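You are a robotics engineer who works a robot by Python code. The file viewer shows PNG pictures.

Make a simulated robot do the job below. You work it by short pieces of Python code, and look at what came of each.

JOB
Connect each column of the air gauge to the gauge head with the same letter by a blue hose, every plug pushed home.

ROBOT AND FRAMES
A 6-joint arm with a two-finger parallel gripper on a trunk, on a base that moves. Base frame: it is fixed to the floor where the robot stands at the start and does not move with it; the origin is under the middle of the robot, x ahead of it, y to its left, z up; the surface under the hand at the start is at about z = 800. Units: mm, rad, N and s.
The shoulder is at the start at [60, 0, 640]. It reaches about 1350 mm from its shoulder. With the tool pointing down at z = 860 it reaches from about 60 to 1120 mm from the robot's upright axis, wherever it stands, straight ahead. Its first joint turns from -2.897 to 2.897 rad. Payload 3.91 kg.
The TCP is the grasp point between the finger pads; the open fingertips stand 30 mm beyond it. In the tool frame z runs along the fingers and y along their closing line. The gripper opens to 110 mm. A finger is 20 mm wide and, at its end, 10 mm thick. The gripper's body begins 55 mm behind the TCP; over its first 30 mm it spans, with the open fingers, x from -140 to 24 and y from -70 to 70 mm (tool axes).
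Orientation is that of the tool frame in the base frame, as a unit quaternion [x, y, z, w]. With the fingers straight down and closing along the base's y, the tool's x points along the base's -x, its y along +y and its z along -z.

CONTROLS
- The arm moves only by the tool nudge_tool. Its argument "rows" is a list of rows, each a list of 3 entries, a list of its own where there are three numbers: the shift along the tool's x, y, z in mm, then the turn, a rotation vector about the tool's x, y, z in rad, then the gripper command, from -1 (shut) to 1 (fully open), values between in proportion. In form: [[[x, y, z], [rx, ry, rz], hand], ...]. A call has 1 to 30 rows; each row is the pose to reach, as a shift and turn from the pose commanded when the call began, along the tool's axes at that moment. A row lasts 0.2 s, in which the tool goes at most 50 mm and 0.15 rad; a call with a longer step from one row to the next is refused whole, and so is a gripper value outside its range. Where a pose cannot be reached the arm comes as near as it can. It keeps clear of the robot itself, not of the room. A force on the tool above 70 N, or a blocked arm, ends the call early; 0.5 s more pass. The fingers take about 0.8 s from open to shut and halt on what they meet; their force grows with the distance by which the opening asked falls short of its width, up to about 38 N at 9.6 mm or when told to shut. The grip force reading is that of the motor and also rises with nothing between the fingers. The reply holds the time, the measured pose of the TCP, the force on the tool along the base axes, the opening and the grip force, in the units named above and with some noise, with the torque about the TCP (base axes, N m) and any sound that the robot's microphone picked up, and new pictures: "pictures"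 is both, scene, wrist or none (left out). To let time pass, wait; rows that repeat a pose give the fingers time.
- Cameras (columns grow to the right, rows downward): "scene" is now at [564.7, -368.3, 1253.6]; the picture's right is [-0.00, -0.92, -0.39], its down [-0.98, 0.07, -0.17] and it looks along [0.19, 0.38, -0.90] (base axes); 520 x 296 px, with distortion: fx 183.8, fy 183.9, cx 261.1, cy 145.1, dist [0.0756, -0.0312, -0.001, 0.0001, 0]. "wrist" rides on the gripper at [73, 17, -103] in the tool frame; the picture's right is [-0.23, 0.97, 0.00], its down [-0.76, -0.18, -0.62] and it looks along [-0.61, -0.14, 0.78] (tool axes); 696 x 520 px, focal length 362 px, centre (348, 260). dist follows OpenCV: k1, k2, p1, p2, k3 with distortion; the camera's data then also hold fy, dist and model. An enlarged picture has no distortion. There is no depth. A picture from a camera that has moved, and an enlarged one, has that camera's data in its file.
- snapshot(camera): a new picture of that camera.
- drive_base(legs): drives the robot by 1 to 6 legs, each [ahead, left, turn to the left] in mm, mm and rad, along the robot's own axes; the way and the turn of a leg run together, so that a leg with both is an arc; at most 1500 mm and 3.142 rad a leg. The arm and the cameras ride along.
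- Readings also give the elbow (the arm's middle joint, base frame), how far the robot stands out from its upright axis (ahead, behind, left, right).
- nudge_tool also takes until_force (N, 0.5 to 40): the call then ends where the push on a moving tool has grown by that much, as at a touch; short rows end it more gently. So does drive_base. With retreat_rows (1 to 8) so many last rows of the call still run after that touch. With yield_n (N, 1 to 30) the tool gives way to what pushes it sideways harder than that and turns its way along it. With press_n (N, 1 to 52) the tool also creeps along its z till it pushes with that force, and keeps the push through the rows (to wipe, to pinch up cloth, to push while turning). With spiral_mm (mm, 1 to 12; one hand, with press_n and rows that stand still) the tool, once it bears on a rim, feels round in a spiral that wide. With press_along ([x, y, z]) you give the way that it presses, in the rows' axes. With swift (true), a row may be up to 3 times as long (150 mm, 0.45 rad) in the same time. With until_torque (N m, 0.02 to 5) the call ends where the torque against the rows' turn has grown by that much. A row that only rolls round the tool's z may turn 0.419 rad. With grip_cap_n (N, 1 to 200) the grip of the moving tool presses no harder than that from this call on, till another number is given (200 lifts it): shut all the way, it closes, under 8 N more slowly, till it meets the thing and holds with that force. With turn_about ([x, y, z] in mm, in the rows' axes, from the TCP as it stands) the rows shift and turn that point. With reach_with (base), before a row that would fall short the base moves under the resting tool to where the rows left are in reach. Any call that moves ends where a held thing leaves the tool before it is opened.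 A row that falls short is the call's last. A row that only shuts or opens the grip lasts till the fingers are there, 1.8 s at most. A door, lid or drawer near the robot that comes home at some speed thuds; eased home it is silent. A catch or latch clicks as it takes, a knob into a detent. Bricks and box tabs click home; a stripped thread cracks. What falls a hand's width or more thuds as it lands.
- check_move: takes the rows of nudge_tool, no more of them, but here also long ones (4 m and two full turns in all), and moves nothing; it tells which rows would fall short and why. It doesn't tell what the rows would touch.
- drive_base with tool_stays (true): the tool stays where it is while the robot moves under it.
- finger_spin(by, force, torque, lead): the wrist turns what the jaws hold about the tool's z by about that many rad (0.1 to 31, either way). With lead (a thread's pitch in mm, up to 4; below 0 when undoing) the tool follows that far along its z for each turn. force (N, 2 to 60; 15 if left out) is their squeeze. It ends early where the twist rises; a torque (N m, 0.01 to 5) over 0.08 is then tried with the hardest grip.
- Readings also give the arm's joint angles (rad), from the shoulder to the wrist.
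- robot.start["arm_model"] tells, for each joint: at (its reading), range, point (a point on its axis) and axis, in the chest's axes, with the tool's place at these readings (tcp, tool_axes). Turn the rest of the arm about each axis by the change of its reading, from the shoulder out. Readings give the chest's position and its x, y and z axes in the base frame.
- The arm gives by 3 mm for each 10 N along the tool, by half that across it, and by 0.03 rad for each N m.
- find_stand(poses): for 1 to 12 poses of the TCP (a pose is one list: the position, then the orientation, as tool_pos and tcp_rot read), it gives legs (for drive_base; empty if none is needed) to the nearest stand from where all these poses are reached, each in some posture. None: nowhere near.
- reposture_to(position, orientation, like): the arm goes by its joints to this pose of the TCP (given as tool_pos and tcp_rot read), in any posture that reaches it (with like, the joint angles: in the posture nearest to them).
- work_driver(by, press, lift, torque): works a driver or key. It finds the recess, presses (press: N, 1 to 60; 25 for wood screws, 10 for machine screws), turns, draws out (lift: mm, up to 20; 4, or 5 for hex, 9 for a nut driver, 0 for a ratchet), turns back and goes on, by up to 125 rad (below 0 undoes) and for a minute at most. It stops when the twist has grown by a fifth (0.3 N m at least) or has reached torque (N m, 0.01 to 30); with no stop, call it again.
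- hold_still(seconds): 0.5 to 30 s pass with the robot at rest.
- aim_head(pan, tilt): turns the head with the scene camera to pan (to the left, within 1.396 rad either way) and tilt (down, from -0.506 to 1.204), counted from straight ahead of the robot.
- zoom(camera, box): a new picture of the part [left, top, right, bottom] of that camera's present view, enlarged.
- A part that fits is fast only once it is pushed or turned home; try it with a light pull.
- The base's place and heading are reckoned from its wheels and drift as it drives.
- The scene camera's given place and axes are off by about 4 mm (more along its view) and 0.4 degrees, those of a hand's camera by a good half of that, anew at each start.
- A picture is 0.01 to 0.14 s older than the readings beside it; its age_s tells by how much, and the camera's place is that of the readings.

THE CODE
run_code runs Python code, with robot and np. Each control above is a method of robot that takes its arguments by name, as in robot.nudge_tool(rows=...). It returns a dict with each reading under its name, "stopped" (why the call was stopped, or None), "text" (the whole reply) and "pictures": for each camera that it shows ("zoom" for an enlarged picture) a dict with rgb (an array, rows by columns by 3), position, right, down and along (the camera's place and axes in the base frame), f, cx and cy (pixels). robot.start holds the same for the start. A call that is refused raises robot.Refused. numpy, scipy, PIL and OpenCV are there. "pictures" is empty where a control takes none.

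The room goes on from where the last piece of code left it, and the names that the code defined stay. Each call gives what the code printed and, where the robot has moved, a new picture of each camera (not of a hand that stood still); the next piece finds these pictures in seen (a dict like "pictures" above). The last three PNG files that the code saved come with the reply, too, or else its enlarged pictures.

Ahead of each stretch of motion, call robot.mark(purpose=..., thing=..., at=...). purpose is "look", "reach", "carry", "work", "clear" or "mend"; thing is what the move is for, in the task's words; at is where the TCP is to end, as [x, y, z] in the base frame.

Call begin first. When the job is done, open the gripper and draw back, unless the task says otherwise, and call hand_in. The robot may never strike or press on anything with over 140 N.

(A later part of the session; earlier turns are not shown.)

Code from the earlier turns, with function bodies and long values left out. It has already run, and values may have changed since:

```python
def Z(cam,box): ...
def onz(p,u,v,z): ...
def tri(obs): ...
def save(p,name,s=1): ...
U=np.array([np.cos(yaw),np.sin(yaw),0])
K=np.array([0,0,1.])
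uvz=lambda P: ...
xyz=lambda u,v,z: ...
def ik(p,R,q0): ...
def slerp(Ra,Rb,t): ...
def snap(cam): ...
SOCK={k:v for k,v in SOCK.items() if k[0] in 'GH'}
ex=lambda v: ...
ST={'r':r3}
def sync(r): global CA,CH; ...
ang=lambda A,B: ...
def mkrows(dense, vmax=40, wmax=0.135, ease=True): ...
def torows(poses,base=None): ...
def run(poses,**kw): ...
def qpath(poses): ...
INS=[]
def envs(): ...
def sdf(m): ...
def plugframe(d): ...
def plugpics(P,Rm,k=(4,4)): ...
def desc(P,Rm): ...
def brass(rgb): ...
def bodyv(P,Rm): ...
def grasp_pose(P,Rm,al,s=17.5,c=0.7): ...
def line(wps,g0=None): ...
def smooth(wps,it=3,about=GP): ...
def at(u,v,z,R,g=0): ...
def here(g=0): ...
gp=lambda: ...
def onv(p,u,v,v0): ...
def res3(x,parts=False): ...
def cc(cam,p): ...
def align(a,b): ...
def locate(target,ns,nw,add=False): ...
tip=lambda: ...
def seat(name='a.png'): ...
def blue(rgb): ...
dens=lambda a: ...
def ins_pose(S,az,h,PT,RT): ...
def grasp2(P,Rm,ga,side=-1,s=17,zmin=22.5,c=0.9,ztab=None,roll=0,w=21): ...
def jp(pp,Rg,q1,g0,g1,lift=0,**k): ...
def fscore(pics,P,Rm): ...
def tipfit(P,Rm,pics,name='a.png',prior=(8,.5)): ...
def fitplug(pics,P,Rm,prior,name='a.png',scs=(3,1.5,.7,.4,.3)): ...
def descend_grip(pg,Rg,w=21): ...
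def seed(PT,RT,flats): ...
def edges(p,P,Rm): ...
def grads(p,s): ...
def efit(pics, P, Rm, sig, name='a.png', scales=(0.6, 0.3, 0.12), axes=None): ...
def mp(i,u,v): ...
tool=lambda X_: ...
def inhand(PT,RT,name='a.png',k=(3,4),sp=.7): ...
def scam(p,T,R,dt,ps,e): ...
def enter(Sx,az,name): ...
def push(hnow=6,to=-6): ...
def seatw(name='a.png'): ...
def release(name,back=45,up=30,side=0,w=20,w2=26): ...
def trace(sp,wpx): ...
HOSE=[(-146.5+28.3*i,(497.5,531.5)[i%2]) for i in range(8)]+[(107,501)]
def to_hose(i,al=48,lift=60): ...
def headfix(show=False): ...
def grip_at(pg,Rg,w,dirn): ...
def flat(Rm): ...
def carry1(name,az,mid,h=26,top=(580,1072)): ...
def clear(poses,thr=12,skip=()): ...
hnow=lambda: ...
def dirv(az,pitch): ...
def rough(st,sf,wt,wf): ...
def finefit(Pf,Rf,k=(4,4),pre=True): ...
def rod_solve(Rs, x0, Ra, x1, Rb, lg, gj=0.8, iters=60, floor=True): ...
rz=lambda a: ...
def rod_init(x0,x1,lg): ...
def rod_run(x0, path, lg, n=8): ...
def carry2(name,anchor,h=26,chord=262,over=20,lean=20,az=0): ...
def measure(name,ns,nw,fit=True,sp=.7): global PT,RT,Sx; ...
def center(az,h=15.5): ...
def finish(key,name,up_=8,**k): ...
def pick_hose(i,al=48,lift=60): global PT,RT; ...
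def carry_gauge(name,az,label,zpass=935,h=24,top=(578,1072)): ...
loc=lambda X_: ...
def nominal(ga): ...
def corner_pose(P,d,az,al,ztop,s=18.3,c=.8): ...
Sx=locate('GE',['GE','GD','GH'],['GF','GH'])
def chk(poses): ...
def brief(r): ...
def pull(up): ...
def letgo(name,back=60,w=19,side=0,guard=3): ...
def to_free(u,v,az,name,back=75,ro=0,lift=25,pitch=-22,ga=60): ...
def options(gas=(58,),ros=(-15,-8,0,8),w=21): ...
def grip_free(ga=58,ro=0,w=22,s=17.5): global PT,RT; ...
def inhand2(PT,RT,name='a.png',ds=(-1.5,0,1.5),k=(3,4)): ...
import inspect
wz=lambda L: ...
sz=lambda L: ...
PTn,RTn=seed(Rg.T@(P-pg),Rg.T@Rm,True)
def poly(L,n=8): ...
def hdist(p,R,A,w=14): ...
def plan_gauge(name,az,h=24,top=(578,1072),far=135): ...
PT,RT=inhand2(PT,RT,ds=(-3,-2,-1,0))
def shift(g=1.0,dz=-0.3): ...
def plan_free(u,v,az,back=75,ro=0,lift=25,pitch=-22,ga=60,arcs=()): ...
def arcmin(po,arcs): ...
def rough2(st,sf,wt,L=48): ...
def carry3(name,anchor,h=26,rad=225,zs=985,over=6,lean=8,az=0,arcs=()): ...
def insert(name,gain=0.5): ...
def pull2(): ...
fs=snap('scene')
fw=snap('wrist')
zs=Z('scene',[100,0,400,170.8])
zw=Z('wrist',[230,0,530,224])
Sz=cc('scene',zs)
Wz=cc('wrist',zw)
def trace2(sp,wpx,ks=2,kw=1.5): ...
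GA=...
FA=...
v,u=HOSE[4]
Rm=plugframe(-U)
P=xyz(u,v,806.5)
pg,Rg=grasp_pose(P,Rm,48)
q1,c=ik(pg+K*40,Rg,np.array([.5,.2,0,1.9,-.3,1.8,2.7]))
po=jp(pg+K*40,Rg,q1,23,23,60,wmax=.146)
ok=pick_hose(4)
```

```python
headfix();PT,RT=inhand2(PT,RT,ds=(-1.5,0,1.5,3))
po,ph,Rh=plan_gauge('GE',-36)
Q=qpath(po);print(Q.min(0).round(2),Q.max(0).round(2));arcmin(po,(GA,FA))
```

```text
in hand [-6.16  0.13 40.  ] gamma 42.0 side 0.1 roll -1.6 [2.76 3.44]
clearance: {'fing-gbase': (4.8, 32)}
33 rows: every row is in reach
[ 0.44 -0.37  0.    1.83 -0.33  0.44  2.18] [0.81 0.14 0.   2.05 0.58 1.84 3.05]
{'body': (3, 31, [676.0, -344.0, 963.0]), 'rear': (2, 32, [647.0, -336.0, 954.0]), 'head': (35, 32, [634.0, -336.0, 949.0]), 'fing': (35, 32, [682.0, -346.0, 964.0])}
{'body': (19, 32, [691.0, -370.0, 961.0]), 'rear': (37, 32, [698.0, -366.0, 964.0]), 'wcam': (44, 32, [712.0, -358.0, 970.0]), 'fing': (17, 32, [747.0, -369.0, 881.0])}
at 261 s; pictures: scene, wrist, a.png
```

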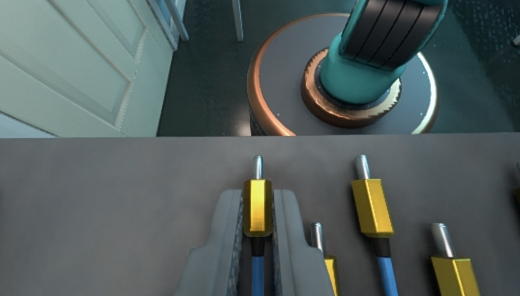

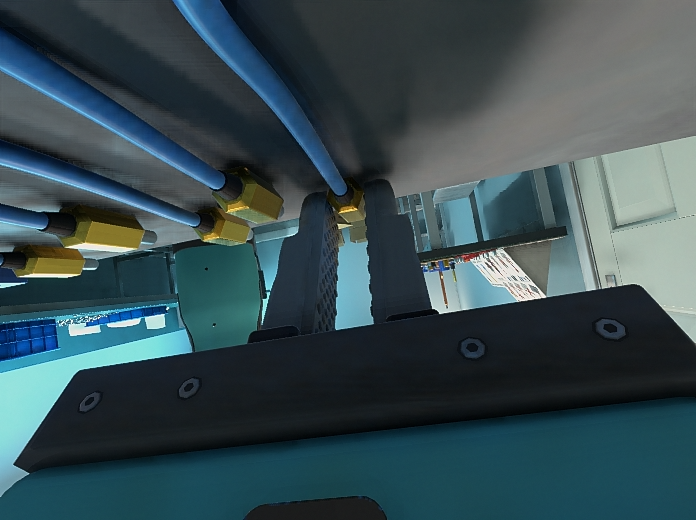

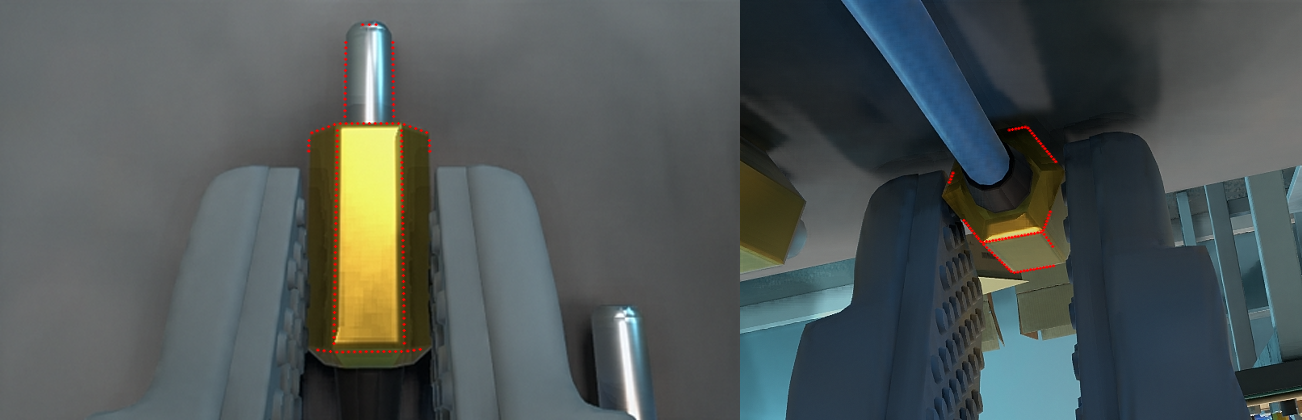

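```python
def plan_gauge(name,az,h=24,top=(578,1072),far=135,fs=(.35,.7,.85,.95,1)):
    v=uvz(SOCK[name])[1];v0=gp()[1]-25
    mid=[(615,v0+(v-v0)*.3,1040),(700,v+far,965),(742,v+far*.72,910),(748,v+far*.4,887),(748,v+12,882)]
    return carry1(name,az,[m+(f,) for m,f in zip(mid,fs)],h,top)
po,ph,Rh=plan_gauge('GE',-35)
Q=qpath(po);print(Q[:,6].round(2))
if Q[:,6].max()<2.95:
    robot.mark(purpose='carry',thing='plug of blue hose to column E of the air gauge',at=(ph-K*24).round().tolist())
    r=run(po)
```

```text
clearance: {'fing-gbase': (4.8, 32)}
33 rows: every row is in reach
[2.76 2.74 2.72 2.7  2.68 2.66 2.64 2.61 2.58 2.54 2.5  2.45 2.39 2.33 2.26 2.18 2.2  2.23 2.27 2.32 2.37 2.43 2.49 2.55 2.61 2.67 2.71 2.75 2.78 2.79 2.79
 2.77 2.75]
uvz [521.4 -72.2 836. ] F [ 1.  -0.8 -0.2] M [-0.    0.01 -0.02] w 13.2 q [0.506, 0.086, 0.0, 2.044, -0.391, 1.752, 2.73]
at 263 s; pictures: scene, wrist
```

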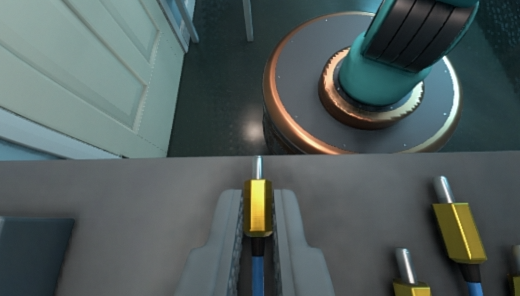

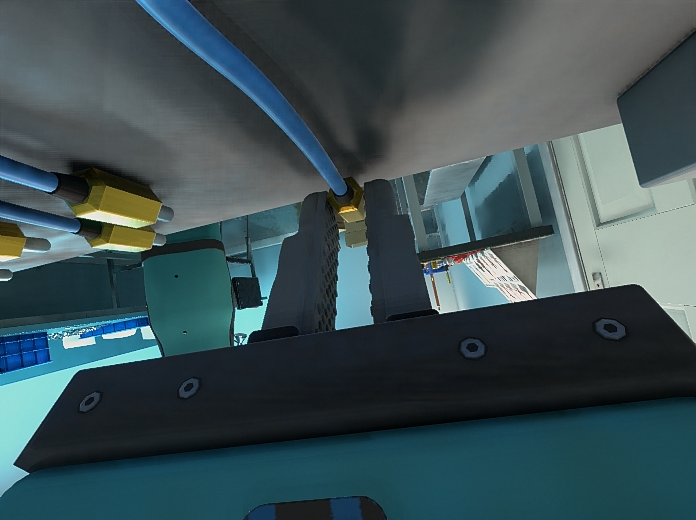

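```python
print(r['text']);print([k for k in dir(robot) if not k.startswith('__')])
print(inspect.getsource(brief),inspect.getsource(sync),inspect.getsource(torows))
print([uvz(p).round().tolist() for p,R,w in po[:4]],[uvz(p).round().tolist() for p,R,w in po[-5:]])
```

```text
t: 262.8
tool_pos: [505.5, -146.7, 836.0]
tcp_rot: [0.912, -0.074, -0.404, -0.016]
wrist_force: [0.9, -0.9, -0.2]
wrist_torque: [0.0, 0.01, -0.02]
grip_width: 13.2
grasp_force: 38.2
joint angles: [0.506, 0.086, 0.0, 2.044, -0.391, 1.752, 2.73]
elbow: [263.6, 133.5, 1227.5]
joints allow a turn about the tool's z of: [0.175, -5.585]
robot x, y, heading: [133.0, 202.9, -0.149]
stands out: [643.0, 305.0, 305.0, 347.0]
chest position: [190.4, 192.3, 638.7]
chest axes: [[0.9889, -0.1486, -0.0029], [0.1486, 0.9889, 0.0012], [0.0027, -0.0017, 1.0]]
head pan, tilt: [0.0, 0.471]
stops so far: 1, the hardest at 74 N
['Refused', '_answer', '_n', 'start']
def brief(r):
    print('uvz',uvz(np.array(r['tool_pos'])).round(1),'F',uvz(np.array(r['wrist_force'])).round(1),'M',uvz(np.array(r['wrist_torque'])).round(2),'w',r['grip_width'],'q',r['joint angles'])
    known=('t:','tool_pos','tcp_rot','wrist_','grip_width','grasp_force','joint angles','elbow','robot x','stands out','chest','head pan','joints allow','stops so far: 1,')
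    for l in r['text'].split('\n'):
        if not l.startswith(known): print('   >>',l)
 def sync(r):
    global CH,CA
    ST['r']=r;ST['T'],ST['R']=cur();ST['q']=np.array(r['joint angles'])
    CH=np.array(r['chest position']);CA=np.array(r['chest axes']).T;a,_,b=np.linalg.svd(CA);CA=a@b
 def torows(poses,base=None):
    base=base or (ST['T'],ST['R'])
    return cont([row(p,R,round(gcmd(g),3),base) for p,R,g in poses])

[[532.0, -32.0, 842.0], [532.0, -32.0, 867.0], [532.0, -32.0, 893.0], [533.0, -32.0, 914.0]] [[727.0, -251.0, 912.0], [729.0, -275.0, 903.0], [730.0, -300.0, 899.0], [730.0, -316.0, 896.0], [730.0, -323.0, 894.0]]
at 263 s; pictures: none, as the robot has not moved
```

```python
po_old=po
print(robot.check_move(rows=torows(po[:30]))['text'])
print(r['stopped'],[k for k in r.keys()])
for i in range(6): print(i,uvz(po[i][0]).round(1),Q[i].round(2),round(ang(po[i][1],po[i+1][1]),3),round(np.linalg.norm(po[i+1][0]-po[i][0]),1))
```

```text
would fall short: row 2, 3 (row 2: the arm would meet the robot's body; short by 5.0 mm and 0.0 rad; another posture of the arm reaches the last pose; with reach_with the robot looks for a place from which the rows are in reach)
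None ['stopped', 'text', 't', 'tool_pos', 'tcp_rot', 'wrist_force', 'wrist_torque', 'grip_width', 'grasp_force', 'joint angles', 'elbow', "joints allow a turn about the tool's z of", 'robot x, y, heading', 'stands out', 'chest position', 'chest axes', 'head pan, tilt', 'stops so far', 'pictures']
0 [531.8 -31.8 841.8] [ 0.44  0.08  0.    2.05 -0.33  1.79  2.76] 0.007 25.4
1 [531.8 -31.9 867.1] [ 0.44  0.06  0.    2.02 -0.33  1.83  2.74] 0.057 25.4
2 [532.2 -32.  892.5] [ 0.45  0.02  0.    1.99 -0.32  1.84  2.72] 0.113 21.3
3 [532.8 -32.4 913.8] [ 0.46 -0.02  0.    1.97 -0.28  1.8   2.7 ] 0.117 15.9
4 [533.3 -32.8 929.7] [ 0.48 -0.06  0.    1.96 -0.24  1.74  2.68] 0.117 13.0
5 [533.6 -33.2 942.7] [ 0.5  -0.1   0.    1.95 -0.2   1.68  2.66] 0.117 11.9
at 263 s; pictures: scene, wrist
```

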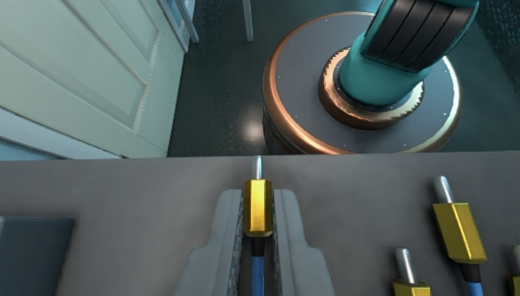

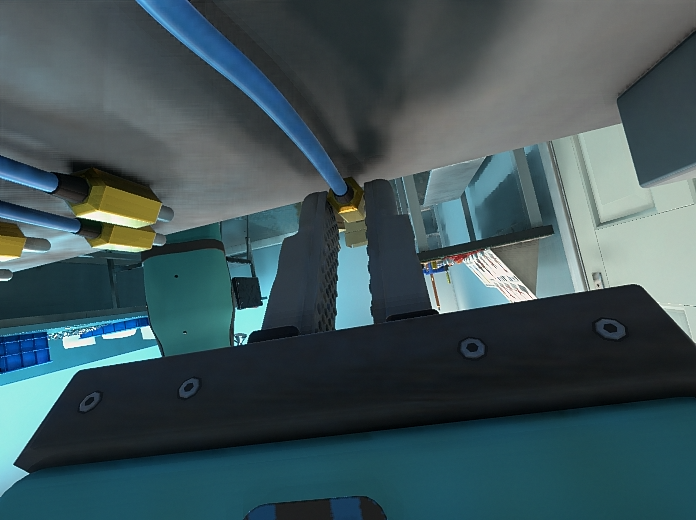

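```python
def chk(poses):
    for i in range(0,len(poses),24):
        ps=(poses[:i][::-1][::int(np.ceil(i/6))][::-1] if i else [])+poses[i:i+24]
        t=robot.check_move(rows=torows(ps))['text']
        if 'every row' not in t: print('from row',i,t);raise RuntimeError('path falls short')
    print(len(poses),'rows in reach')
def run(poses,**kw):
    base=(ST['T'],ST['R'])
    for i in range(0,len(poses),30):
        part=poses[i:i+30];r=robot.nudge_tool(rows=torows(part,base),**kw);base=part[-1][:2]
        if r['stopped'] or 'short' in r['text'] or (i+30<len(poses) and np.linalg.norm(np.array(r['tool_pos'])-base[0])>8): 
            if not r['stopped']: print('ENDED EARLY')
            break
    sync(r);brief(r);return r
def carry1(name,az,mid,h=26,top=(580,1072)):
    ph,Rh=ins_pose(SOCK[name],az,h,PT,RT);g0=gp();Rn=ST['R'];R1=ins_pose(SOCK[name],0,h,PT,RT)[1]
    wp=[here(),at(g0[0]+1,g0[1],g0[2]+25,slerp(Rn,R1,.04)),at(g0[0]+8,g0[1],885,slerp(Rn,R1,.2)),at(g0[0]+28,g0[1]-3,965,slerp(Rn,R1,.58)),at(top[0],g0[1]-8,top[1],R1),at(top[0],g0[1]-25,top[1]+4,R1)]
    wp+=[at(u,v,z,slerp(R1,Rh,f)) for u,v,z,f in mid]+[(ph,Rh,0)]
    po=mkrows(smooth(wp),vmax=26,wmax=.12);clear(po[1:]+[(ph-K*h,Rh,13.5)],10);chk(po)
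    return po,ph,Rh
po,ph,Rh=plan_gauge('GE',-35)
Q=qpath(po);print(Q[:,6].max().round(2),Q[:8,5].round(2))
if Q[:,6].max()<2.95:
    robot.mark(purpose='carry',thing='plug of blue hose to column E of the air gauge',at=(ph-K*24).round().tolist())
    r=run(po)
```

```text
clearance: {'fing-gbase': (4.8, 29)}
30 rows in reach
2.8 [1.75 1.73 1.68 1.63 1.57 1.51 1.45 1.4 ]
uvz [ 733.  -321.4  893.8] F [ 0.4 -0.4  0.2] M [ 0.02  0.03 -0.02] w 13.2 q [0.784, 0.14, 0.0, 1.833, 0.283, 0.461, 2.751]
at 269 s; pictures: scene, wrist
```

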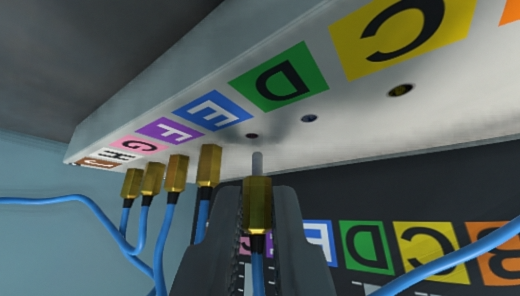

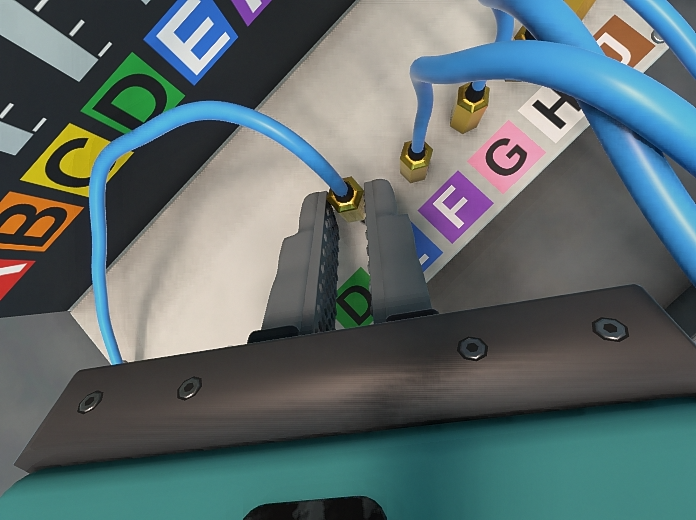

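```python
e=measure('GE',['GE','GD','GC'],[],sp=1.2)
```

```text
socket offset [0.35 0.31 0.12] [ 0.5 -0.1 -0.2] res mm [-0.    0.03  0.01 -0.03 -0.01 -0.  ]
in hand [-6.17  0.06 40.03] gamma 42.5 side 0.2 roll -0.1 [2.79 3.38]
tip-socket [2.71 1.82 9.88] axis [-0.011, 0.006, -1.0]
at 269 s; pictures: b.png, a.png
```

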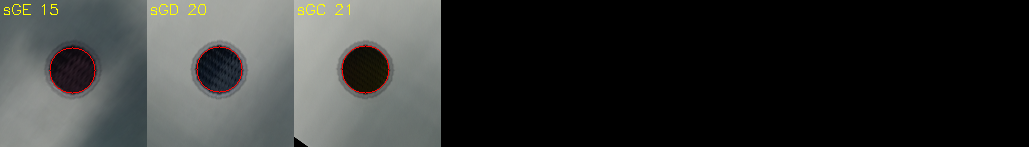

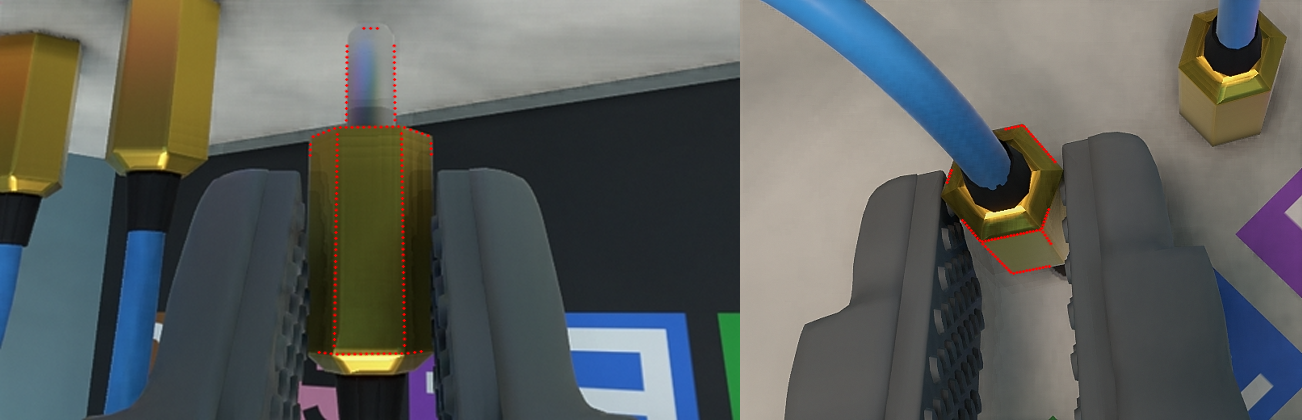

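```python
def lower(h=16.3,g=1.0):
    T_=ST['T'].copy();R_=ST['R'].copy();d=(Sx-tip())*[1,1,0]*g;dz=h-(T_+R_@PT-Sx)[2]
    return run([(T_+d*.7+K*dz*.35,R_,0),(T_+d+K*dz*.75,R_,0),(T_+d+K*dz,R_,0)])
r=lower()
e=measure('GE',['GD','GC','GE'],[],fit=False);seatw()
```

```text
uvz [ 728.8 -324.4  886.7] F [ 0.1  0.2 -0.8] M [-0.    0.02  0.02] w 13.2 q [0.789, 0.141, 0.0, 1.843, 0.297, 0.45, 2.733]
socket offset [-0.4  -0.6   0.16] [ 0.3 -0.  -0.3] res mm [-0.03 -0.01  0.01 -0.01  0.03  0.02]
tip-socket [-0.73 -0.22  2.75] axis [-0.01, 0.007, -1.0]
at 270 s; pictures: scene, wrist, b.png, a.png
```

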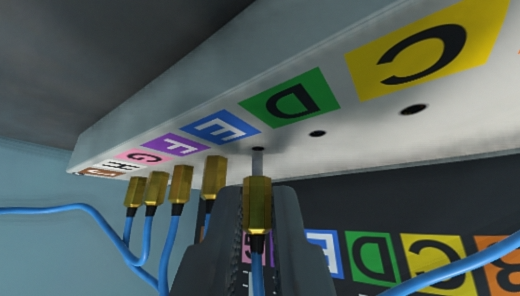

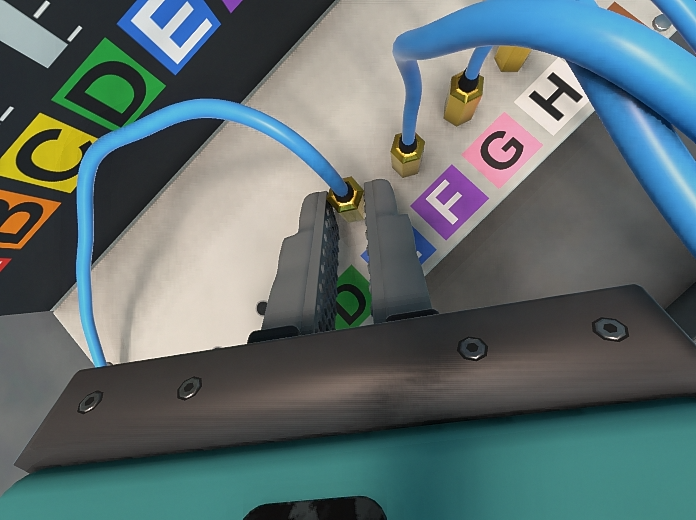

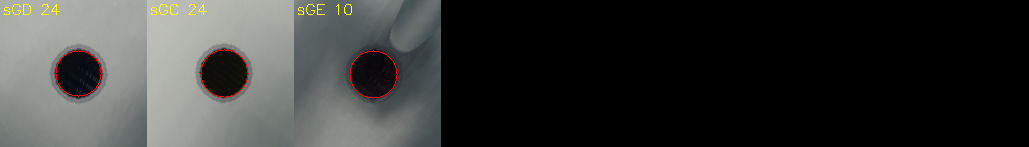

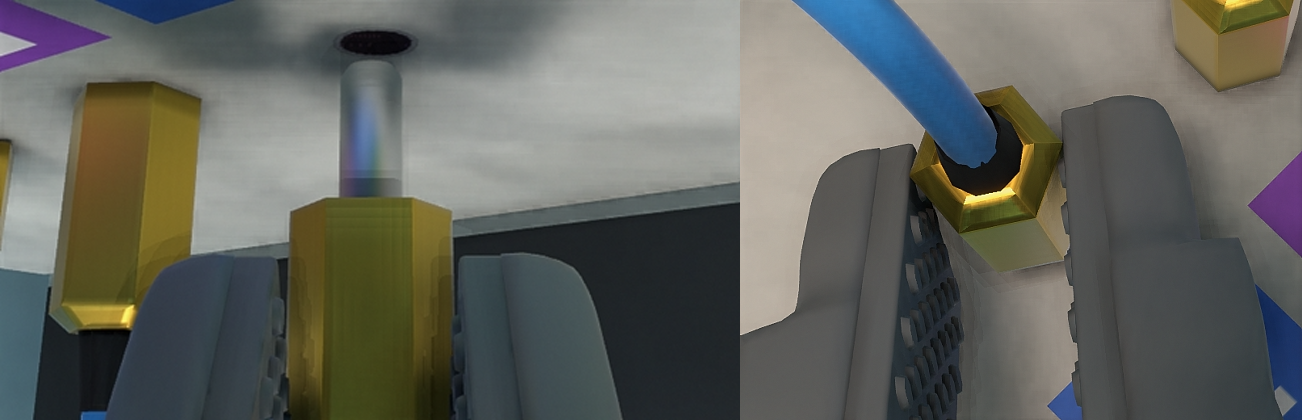

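```python
ok=insert('plug of blue hose into column E of the air gauge',gain=0.7);print(ok)
if ok: r,m=pull2()
```

```text
uvz [ 730.3 -324.9  877.1] F [1.4 3.1 2.5] M [ 0.14 -0.07  0.1 ] w 13.2 q [0.792, 0.148, 0.0, 1.854, 0.326, 0.435, 2.705]
h 7.2
uvz [ 729.6 -323.1  868.7] F [-2.   3.9 11.5] M [-0.05 -0.13  0.05] w 13.2 q [0.791, 0.154, 0.0, 1.864, 0.33, 0.414, 2.7]
   >> heard: snap
moved [-0.66  1.72 -8.4 ]
h -1.1
True
uvz [ 730.2 -323.5  869.1] F [-1.9  1.9 -5.3] M [0.15 0.18 0.  ] w 13.2 q [0.789, 0.155, 0.0, 1.859, 0.311, 0.431, 2.717]
rose 0.4
at 274 s; pictures: scene, wrist, a.png
```

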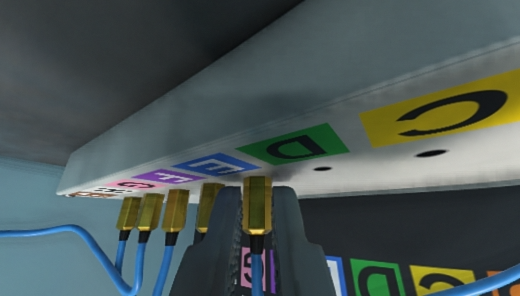

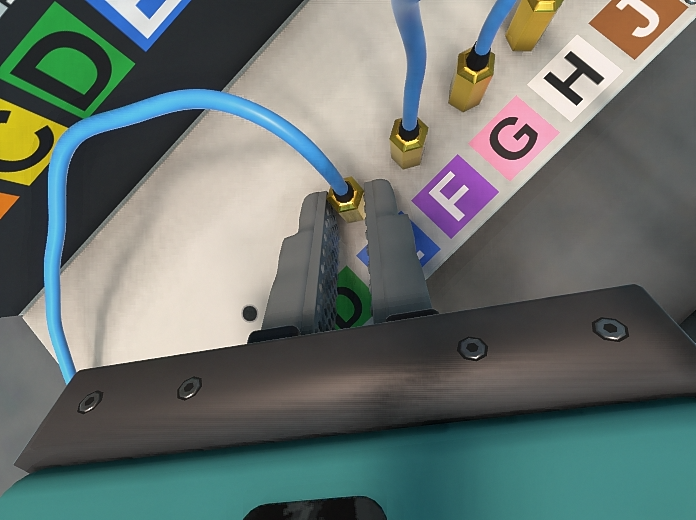

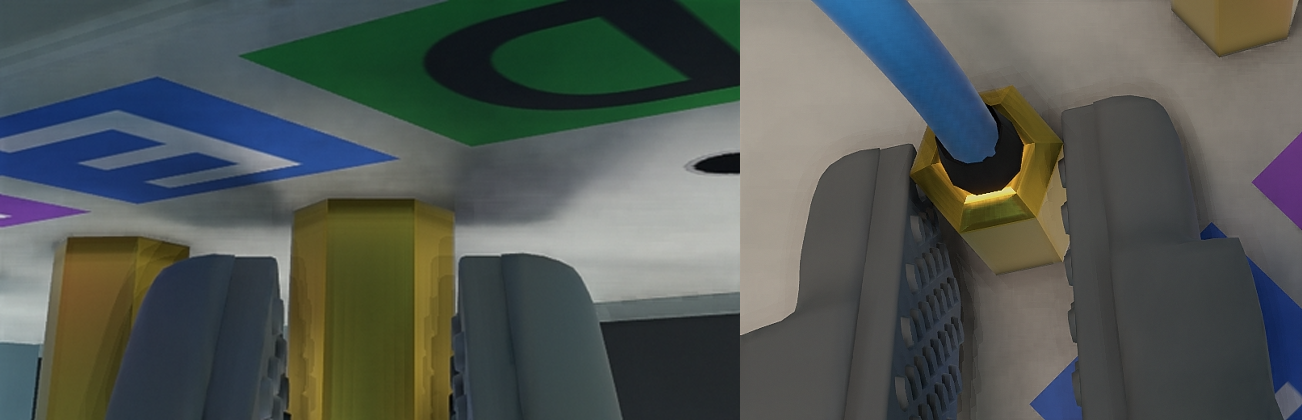

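```python
def letgo2(name,w=18,left=45,back=70,guard=3.5):
    F=np.array(ST['r']['wrist_force']);T_=ST['T']+np.clip(F*0.25,-1.5,1.5);R_=ST['R'].copy();z=R_[:,2];y=R_[:,1];hd=z*[1,1,0];hd/=np.linalg.norm(hd)
    mk=lambda T_:mkrows(smooth([(T_,R_,w),(T_-9*hd+7*K,R_,w),(T_-19*hd+13*K-y*left*.08,R_,w),(T_-23*hd+15*K-y*left*.5,R_,w),(T_-27*hd+21*K-y*left*.92,R_,w),(T_-27*hd+21*K-y*left-z*back*.4,R_,w),(T_-27*hd+21*K-y*left-z*back+K*8,R_,w)]),vmax=5,ease=False)
    po=mk(T_);clear(po,9);chk(po)
    robot.mark(purpose='clear',thing=name,at=po[-1][0].round().tolist())
    r=run([(T_,R_,w),(T_,R_,w)])
    return run(mk(ST['T'].copy()),until_force=guard)
INS.append('GE')
r=letgo2('plug of blue hose in column E')
```

```text
clearance: {'fing-gbase': (5.7, 0), 'fing-plugGE': (1.3, 0)}
28 rows in reach
uvz [ 729.6 -324.9  870.5] F [ 0.3 -1.2 -1. ] M [-0.01 -0.01  0.  ] w 17.2 q [0.791, 0.15, 0.0, 1.864, 0.33, 0.415, 2.697]
uvz [ 695.5 -245.1  954. ] F [0.7 0.3 0.4] M [ 0.04 -0.   -0.01] w 17.2 q [0.737, -0.014, 0.0, 1.894, 0.178, 0.555, 2.889]
at 281 s; pictures: scene, wrist
```

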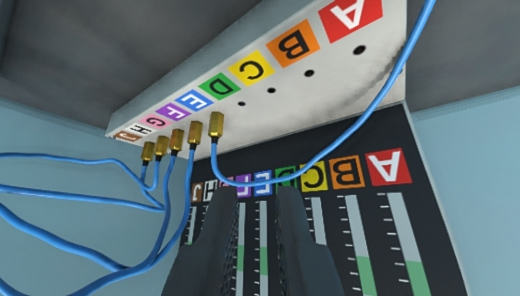

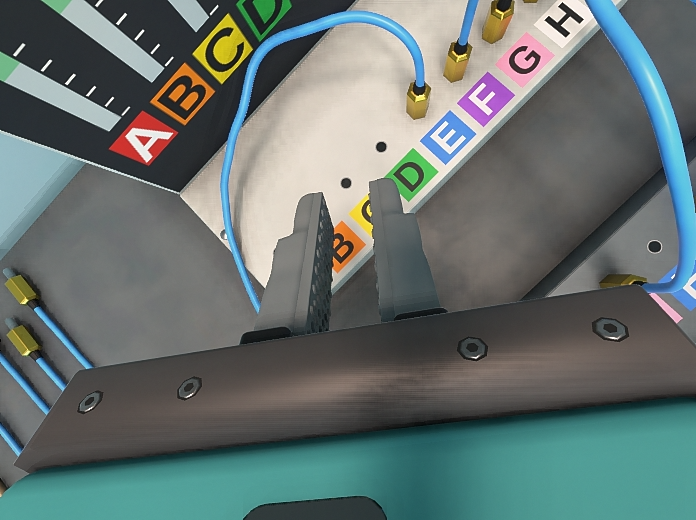

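```python
headfix();Sf=cc('scene',snap('scene'));Wf=cc('wrist',snap('wrist'))
print(trace([(216,160),(230,182),(280,178),(330,148),(380,97),(410,48),(430,2)],[(420,80),(410,35),(365,17),(300,28),(260,55),(240,115),(224,180),(230,240),(260,310)]))
print([uvz(onz(Wf,260,310,z)).round() for z in (820,830,840)])
```

```text
[[755.0, -338.0, 885.0, 0.0], [769.0, -332.0, 905.0, 0.0], [808.0, -296.0, 899.0, 0.1], [806.0, -240.0, 878.0, 0.1], [782.0, -194.0, 855.0, 0.0], [752.0, -176.0, 847.0, 0.0], [736.0, -166.0, 837.0, 0.0]]
[array([ 732., -156.,  820.]), array([ 730., -160.,  830.]), array([ 728., -164.,  840.])]
at 281 s; pictures: 1112_zoom.png
```

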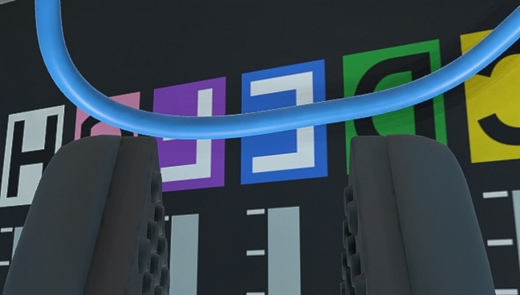

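```python
EA=poly([(748,-336,870),(755,-338,885),(769,-332,905),(808,-296,899),(806,-240,878),(782,-194,855),(736,-166,837)])
GA2=poly([(584,-336,870),(590,-330,905),(610,-323,938),(640,-320,962),(690,-335,975),(738,-363,961),(750,-390,930),(748,-404,870)])
po,Pf,Rf,pg=plan_free(662,-128,148,arcs=(GA2,FA,EA))
robot.mark(purpose='reach',thing='free plug of blue hose E',at=pg.round().tolist())
r=run(po);headfix(True)
```

```text
clearance: {'head-panel': (17.5, 25)}
26 rows in reach
{'head': (43, 8, [640.0, -320.0, 962.0])}
{}
{}
uvz [ 687.1 -143.9  910.7] F [ 0.3 -0.7 -0.2] M [ 0.01 -0.01  0.  ] w 21.7 q [0.597, 0.134, 0.0, 1.714, -0.005, 1.426, -0.038]
dt [-0.0026, -0.0034] 4.2 0.6 0.88
at 287 s; pictures: scene, wrist, 1120_zoom.png
```

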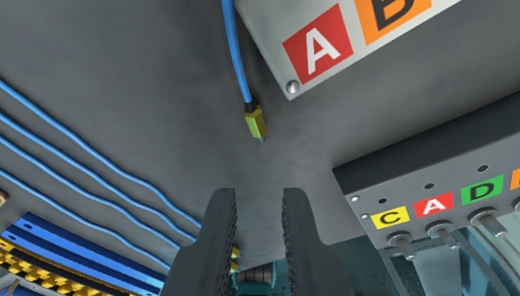

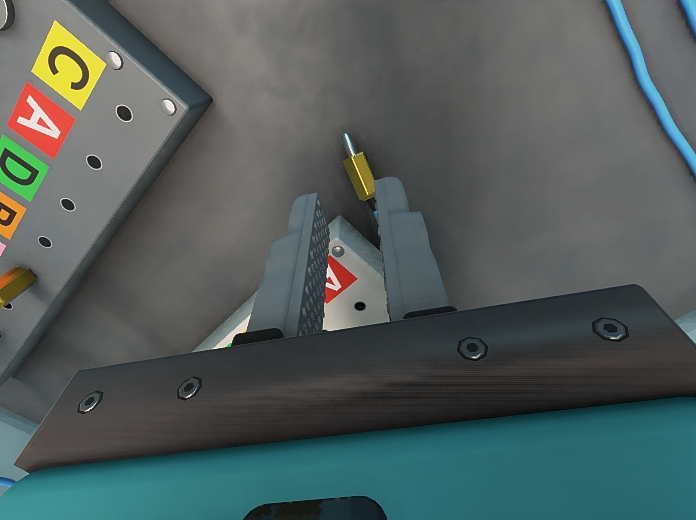

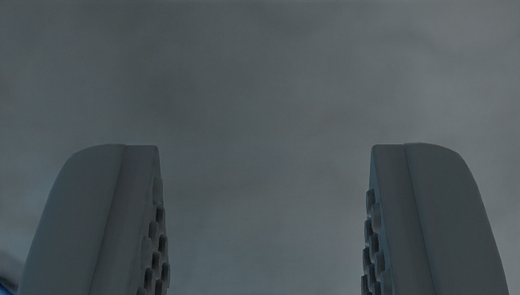

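```python
Pf,Rf=finefit(*rough((263,142),(248,102),(345,133),(375,211)))
options(gas=(58,62),ros=(-20,-12,0,12))
```

```text
rough [ 670. -135.  805.] [ 712. -151.  823.] [0.  0.6] 48.2
plug front [ 682.74 -140.17  808.96] az 161.1 pitch -20.4 roll 23.9
[3.06 3.46] tip [ 670.3 -135.9  804.1]
58 -20 23.1 hex roll 16 clearance: {'head-gbase': (4.1, 0), 'head-panel': (2.4, 0), 'fing-table': (0.3, 0), 'fing-gbase': (-3.0, 0)}
58 -12 22.5 hex roll 24 clearance: {'head-gbase': (8.7, 0), 'head-panel': (-1.3, 0), 'fing-table': (1.9, 0), 'fing-gbase': (-0.7, 0)}
58 0 22.5 hex roll -24 clearance: {'head-gbase': (16.5, 0), 'head-panel': (0.9, 0), 'fing-table': (5.7, 0), 'fing-gbase': (3.1, 0)}
58 12 22.5 hex roll -12 clearance: {'head-gbase': (16.5, 0), 'head-panel': (-1.2, 0), 'fing-table': (1.9, 0), 'fing-gbase': (6.6, 0)}
62 -20 22.5 hex roll 16 clearance: {'head-gbase': (9.6, 0), 'head-panel': (11.3, 0), 'fing-table': (0.4, 0), 'fing-gbase': (-2.6, 0)}
62 -12 22.5 hex roll 24 clearance: {'head-gbase': (14.9, 0), 'head-panel': (8.4, 0), 'fing-table': (2.5, 0), 'fing-gbase': (0.2, 0)}
62 0 22.5 hex roll -24 clearance: {'head-gbase': (22.9, 0), 'head-panel': (8.7, 0), 'fing-table': (6.3, 0), 'fing-gbase': (3.7, 0)}
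62 12 22.5 hex roll -12 clearance: {'head-gbase': (23.0, 0), 'head-panel': (6.3, 0), 'fing-table': (2.5, 0), 'fing-gbase': (7.5, 0)}
at 287 s; pictures: a.png
```

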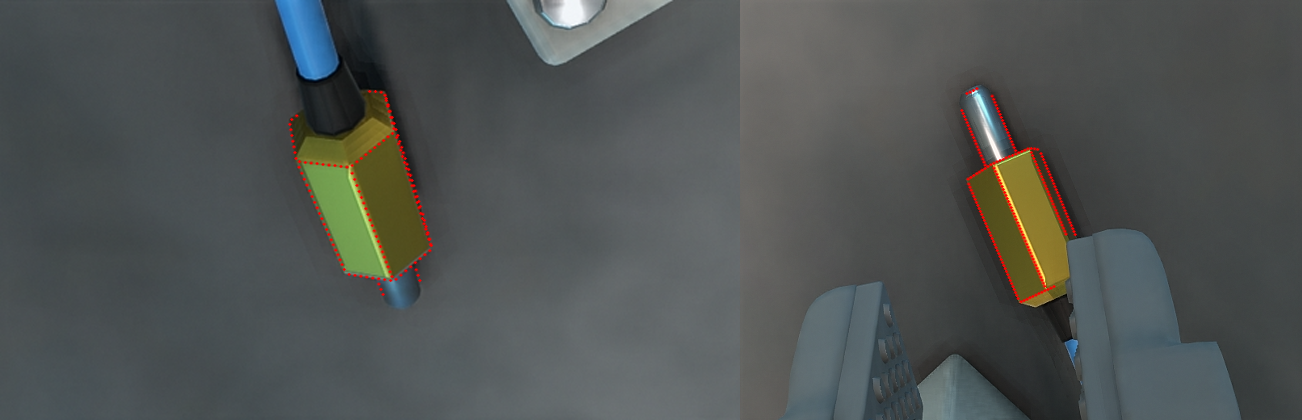

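```python
Sf=cc('scene',snap('scene'));Wf=cc('wrist',snap('wrist'))
print(uvz(onz(Sf,289,100.5,835.8)).round(1),uvz(onz(Wf,349,222,835.8)).round(1),uvz(onz(Sf,236,5,835.8)).round(1),uvz(onz(Wf,384,251,835.8)).round(1),envs()['gbase'])
options(gas=(64,66,68),ros=(0,3),w=19.5)
for ga in (66,68):
    g=np.radians(ga);d=np.array([np.sin(g),0,np.cos(g)]);PT_=np.array([0,0,22.5])+17.5*d;RT_=seed(PT_,np.array([[0,0,d[0]],[0,0,0],[0,0,d[2]]]),True)[1]
    p,R=ins_pose(SOCK['HE'],0,0,PT_,RT_);print(ga,uvz(p).round(),end=' ');clear([(p,R,12),(p,R,18)],35)
```

```text
[ 704.1 -174.8  835.8] [ 701.8 -162.7  835.8] [ 755.3 -175.   835.8] [ 729.4 -161.3  835.8] ([np.float64(701.9815274624216), np.float64(-495.5270629515775), 700], [np.float64(837.9815274624216), np.float64(-176.44433037844033), np.float64(835.8344884454575)])
64 0 22.5 hex roll -24 clearance: {'head-panel': (12.2, 0), 'fing-table': (6.6, 0), 'fing-gbase': (4.6, 0)}
64 3 22.5 hex roll -21 clearance: {'head-panel': (12.3, 0), 'fing-table': (5.6, 0), 'fing-gbase': (5.5, 0)}
66 0 22.5 hex roll -24 clearance: {'head-panel': (15.8, 0), 'fing-table': (6.9, 0), 'fing-gbase': (4.9, 0)}
66 3 22.5 hex roll -21 clearance: {'head-panel': (15.8, 0), 'fing-table': (6.0, 0), 'fing-gbase': (5.8, 0)}
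68 0 22.5 hex roll -24 clearance: {'head-panel': (19.6, 0), 'fing-table': (7.3, 0), 'fing-gbase': (5.3, 0)}
68 3 22.5 hex roll -21 clearance: {'head-panel': (19.5, 0), 'fing-table': (6.3, 0), 'fing-gbase': (6.2, 0)}
66 [ 563. -370.  862.] clearance: {'body-hblock': (27.1, 0), 'body-pins': (11.8, 0), 'wcam-table': (25.5, 1), 'fing-hblock': (5.3, 0), 'fing-pins': (11.1, 0), 'fing-plugHJ': (7.5, 1), 'fing-plugHG': (7.5, 1)}
68 [ 563. -370.  862.] clearance: {'body-hblock': (24.3, 1), 'body-pins': (10.1, 1), 'wcam-table': (22.2, 1), 'fing-hblock': (5.4, 0), 'fing-pins': (9.4, 0), 'fing-plugHJ': (7.5, 1), 'fing-plugHG': (7.5, 1)}
at 287 s; pictures: none, as the robot has not moved
```

```python
robot.mark(purpose='reach',thing='free plug of blue hose E',at=grasp2(Pf,Rf,66,roll=2,s=17.5)[0].round().tolist())
grip_free(66,2,w=20)
```

```text
clearance: {'fing-gbase': (5.3, 9), 'fing-table': (6.3, 9)}
11 rows in reach
uvz [ 699.8 -145.1  836.9] F [-0.   0.1 -0.2] M [0.   0.   0.02] w 11.8 q [0.572, 0.157, 0.0, 1.82, -0.051, 1.216, -0.209]
   >> mean force: [0.11, 0.29, 0.04]
in hand [15.42 -0.07 30.45] gamma -67.0 side -0.1 roll -28.0 [2.09 3.87]
at 289 s; pictures: scene, wrist, a.png
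```

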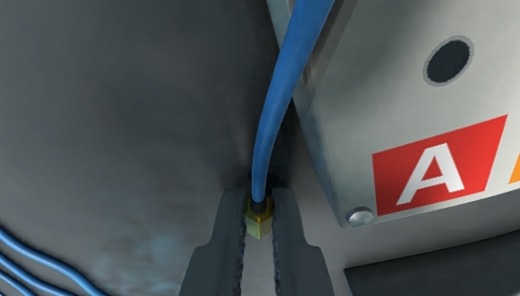

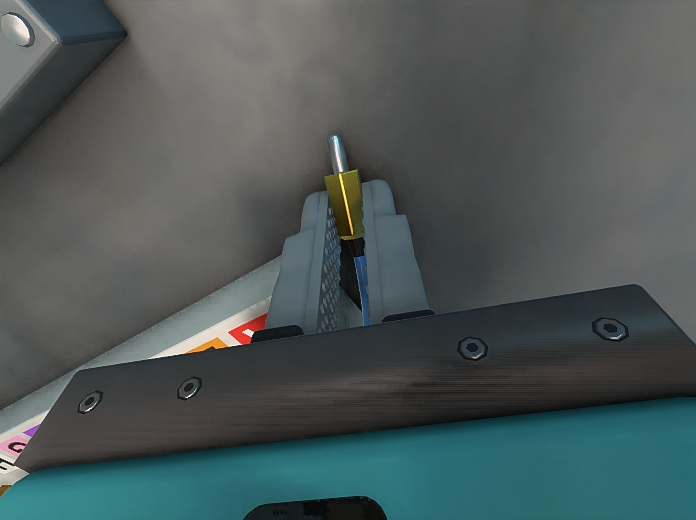

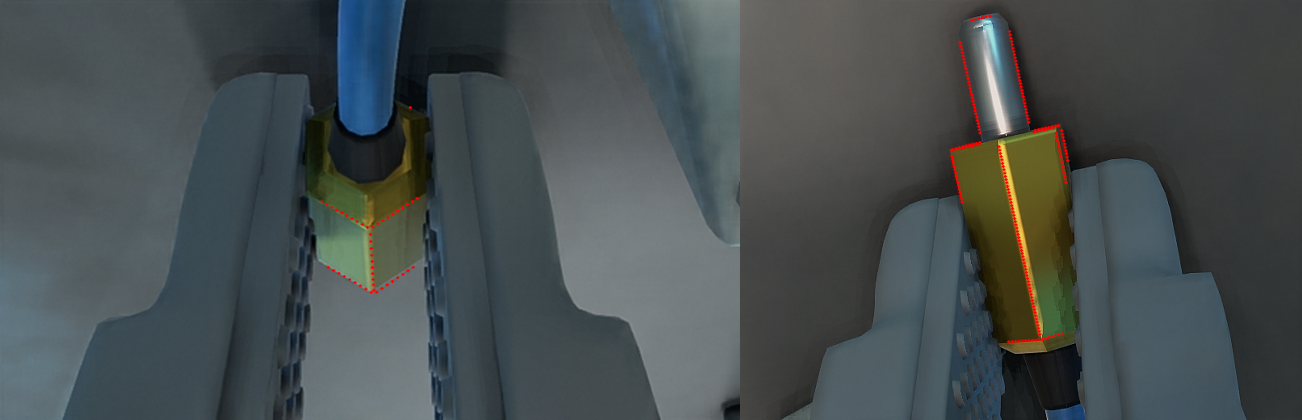

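```python
JA=poly([(584,-404,870),(590,-407,896),(607,-413,912),(635,-414,918),(673,-412,922),(718,-417,924),(760,-430,923),(775,-460,915),(751,-472,897),(748,-471,870)])
def carry3(name,anchor,h=26,rad=225,zs=985,over=6,lean=8,az=0,arcs=()):
    ph,Rh=ins_pose(SOCK[name],az,h,PT,RT);g0=gp();Rn=ST['R'];A=uvz(SOCK[anchor]);S=uvz(SOCK[name])
    a1=np.degrees(np.arctan2(S[1]-A[1],S[0]-A[0]))%360;a0=np.degrees(np.arctan2(g0[1]-A[1],g0[0]-A[0]))%360;a2=a1+over
    pol=lambda a,rr:(A[0]+rr*np.cos(np.radians(a)),max(A[1]+rr*np.sin(np.radians(a)),-480))
    Rl=ex(U*np.radians(lean))@Rh;f=lambda t:a0+(a2-a0)*t;w3=pol(a2,rad+3)
    wp=[here(),at(g0[0]-8,g0[1],g0[2]+80,Rn),at(*pol(f(.2),rad-8),zs-20,slerp(Rn,Rh,.5)),at(*pol(f(.47),rad),zs,Rh),at(*pol(f(.75),rad),zs,Rh),at(*w3,zs-20,Rl),at((w3[0]+S[0])/2,w3[1]*.3+S[1]*.7,925,slerp(Rl,Rh,.4)),(ph+K*14-U*3,Rh,0),(ph,Rh,0)]
    po=mkrows(smooth(wp),vmax=27,wmax=.12);clear(po[1:]+[(ph-K*h,Rh,12),(ph-K*h,Rh,18)],15);chk(po);arcmin(po,arcs)
    print('chords',[round(np.linalg.norm(p+R@(PT-34*RT[:,2])-SOCK[anchor]-34*K)) for p,R,g in po])
    print([uvz(p+R@PT).round().astype(int).tolist() for p,R,w in po])
    return po,ph,Rh
po,ph,Rh=carry3('HE','GE',over=10,zs=978,arcs=(GA2,JA,FA))
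Q=qpath(po);print(Q.min(0).round(2),Q.max(0).round(2))
```

```text
clearance: {'fing-plugHJ': (7.5, 25), 'fing-plugHG': (7.4, 25), 'body-pins': (11.7, 25), 'fing-hblock': (5.1, 24), 'fing-pins': (9.5, 24)}
25 rows in reach
{'fing': (18, 23, [584.0, -336.0, 870.0])}
{'fing': (18, 23, [585.0, -404.0, 874.0])}
{}
chords [192, 190, 191, 195, 203, 210, 217, 224, 230, 236, 242, 247, 252, 254, 255, 255, 255, 254, 252, 247, 225, 203, 183, 173, 170]
[[682, -140, 821], [679, -140, 848], [673, -141, 873], [663, -144, 895], [652, -147, 911], [641, -150, 923], [630, -155, 933], [619, -162, 942], [607, -171, 949], [595, -181, 954], [583, -193, 958], [571, -209, 962], [557, -229, 965], [546, -253, 967], [537, -278, 968], [531, -304, 967], [528, -331, 965], [528, -356, 961], [531, -382, 956], [539, -404, 945], [552, -397, 926], [564, -383, 907], [576, -374, 885], [582, -370, 870], [584, -370, 862]]
[ 0.57 -0.18  0.    1.76 -0.05  0.9  -2.01] [ 1.31  0.16  0.    2.07  1.38  1.3  -0.21]
at 289 s; pictures: scene, wrist
```

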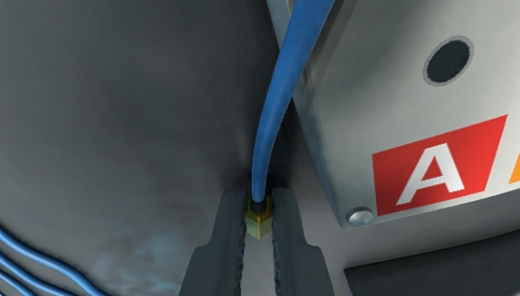

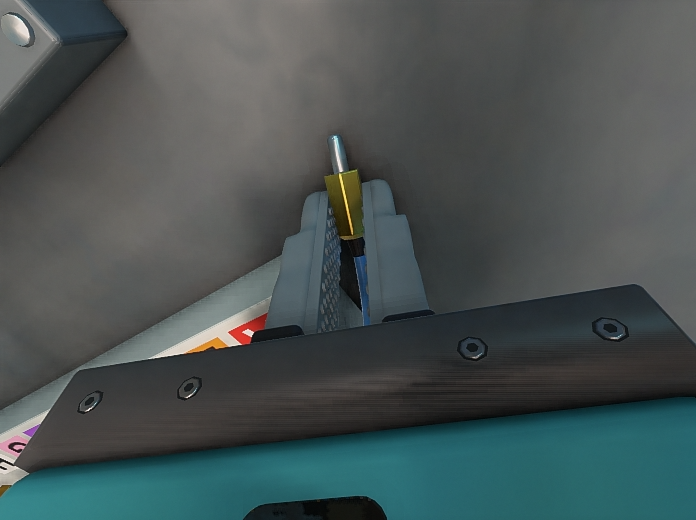

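```python
robot.mark(purpose='carry',thing='plug of blue hose E to gauge head E',at=(ph-K*26).round().tolist())
r=run(po)
```

```text
uvz [ 561.7 -372.3  889. ] F [ 1.   0.1 -0.9] M [-0.    0.03  0.03] w 11.8 q [1.22, 0.154, 0.0, 1.97, 1.381, 1.084, -2.007]
at 295 s; pictures: scene, wrist
```

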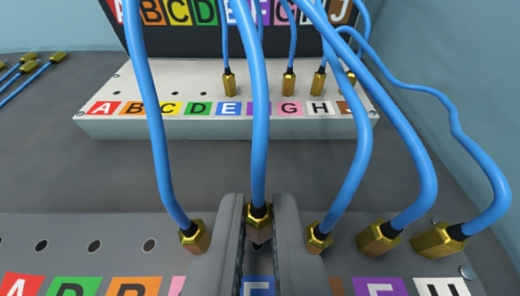

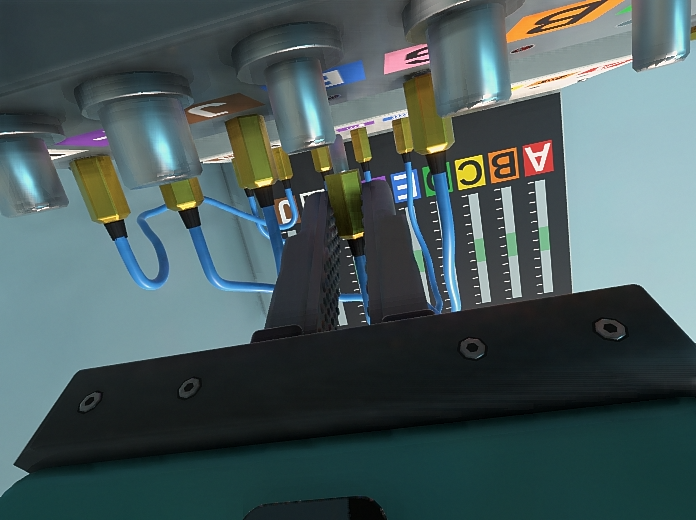

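```python
e=measure('HE',['HB','HD','HA'],['HB','HE'],sp=1.2)
```

```text
socket offset [-0.12  0.02 -0.25] [ 0.9 -0.1  4. ] res mm [-0.23  0.04 -0.    0.01  0.03 -0.03 -0.1  -0.01]
in hand [15.61 -0.03 30.75] gamma -66.6 side -0.1 roll -29.4 [3.1  3.48]
tip-socket [ 0.38 -2.21 13.06] axis [0.009, 0.001, -1.0]
at 295 s; pictures: b.png, a.png
```

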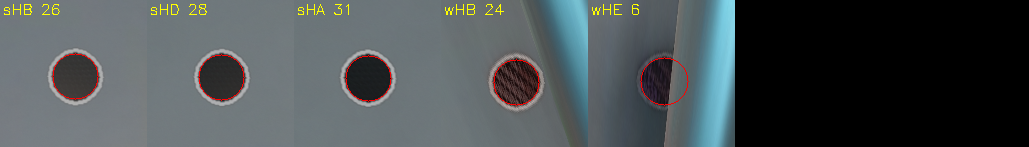

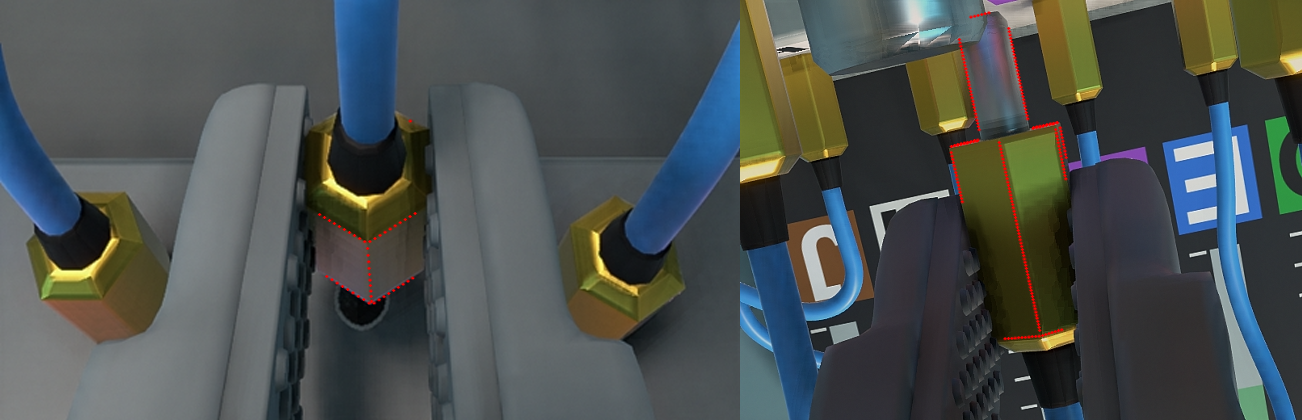

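```python
r=lower(16.8,.85)
e=measure('HE',['HB','HD','HA'],['HB'],fit=False);seatw()
```

```text
uvz [ 560.2 -369.3  878.4] F [-0.2  0.6 -0.2] M [-0.    0.02  0.  ] w 11.8 q [1.218, 0.157, 0.0, 1.988, 1.395, 1.079, -2.03]
socket offset [-1.32 -0.49 -0.19] [ 1.7 -0.2  2.2] res mm [-0.23  0.06 -0.02 -0.07  0.05  0.02 -0.12 -0.01]
tip-socket [0.17 1.16 2.42] axis [0.009, 0.001, -1.0]
at 296 s; pictures: scene, wrist, b.png, a.png
```

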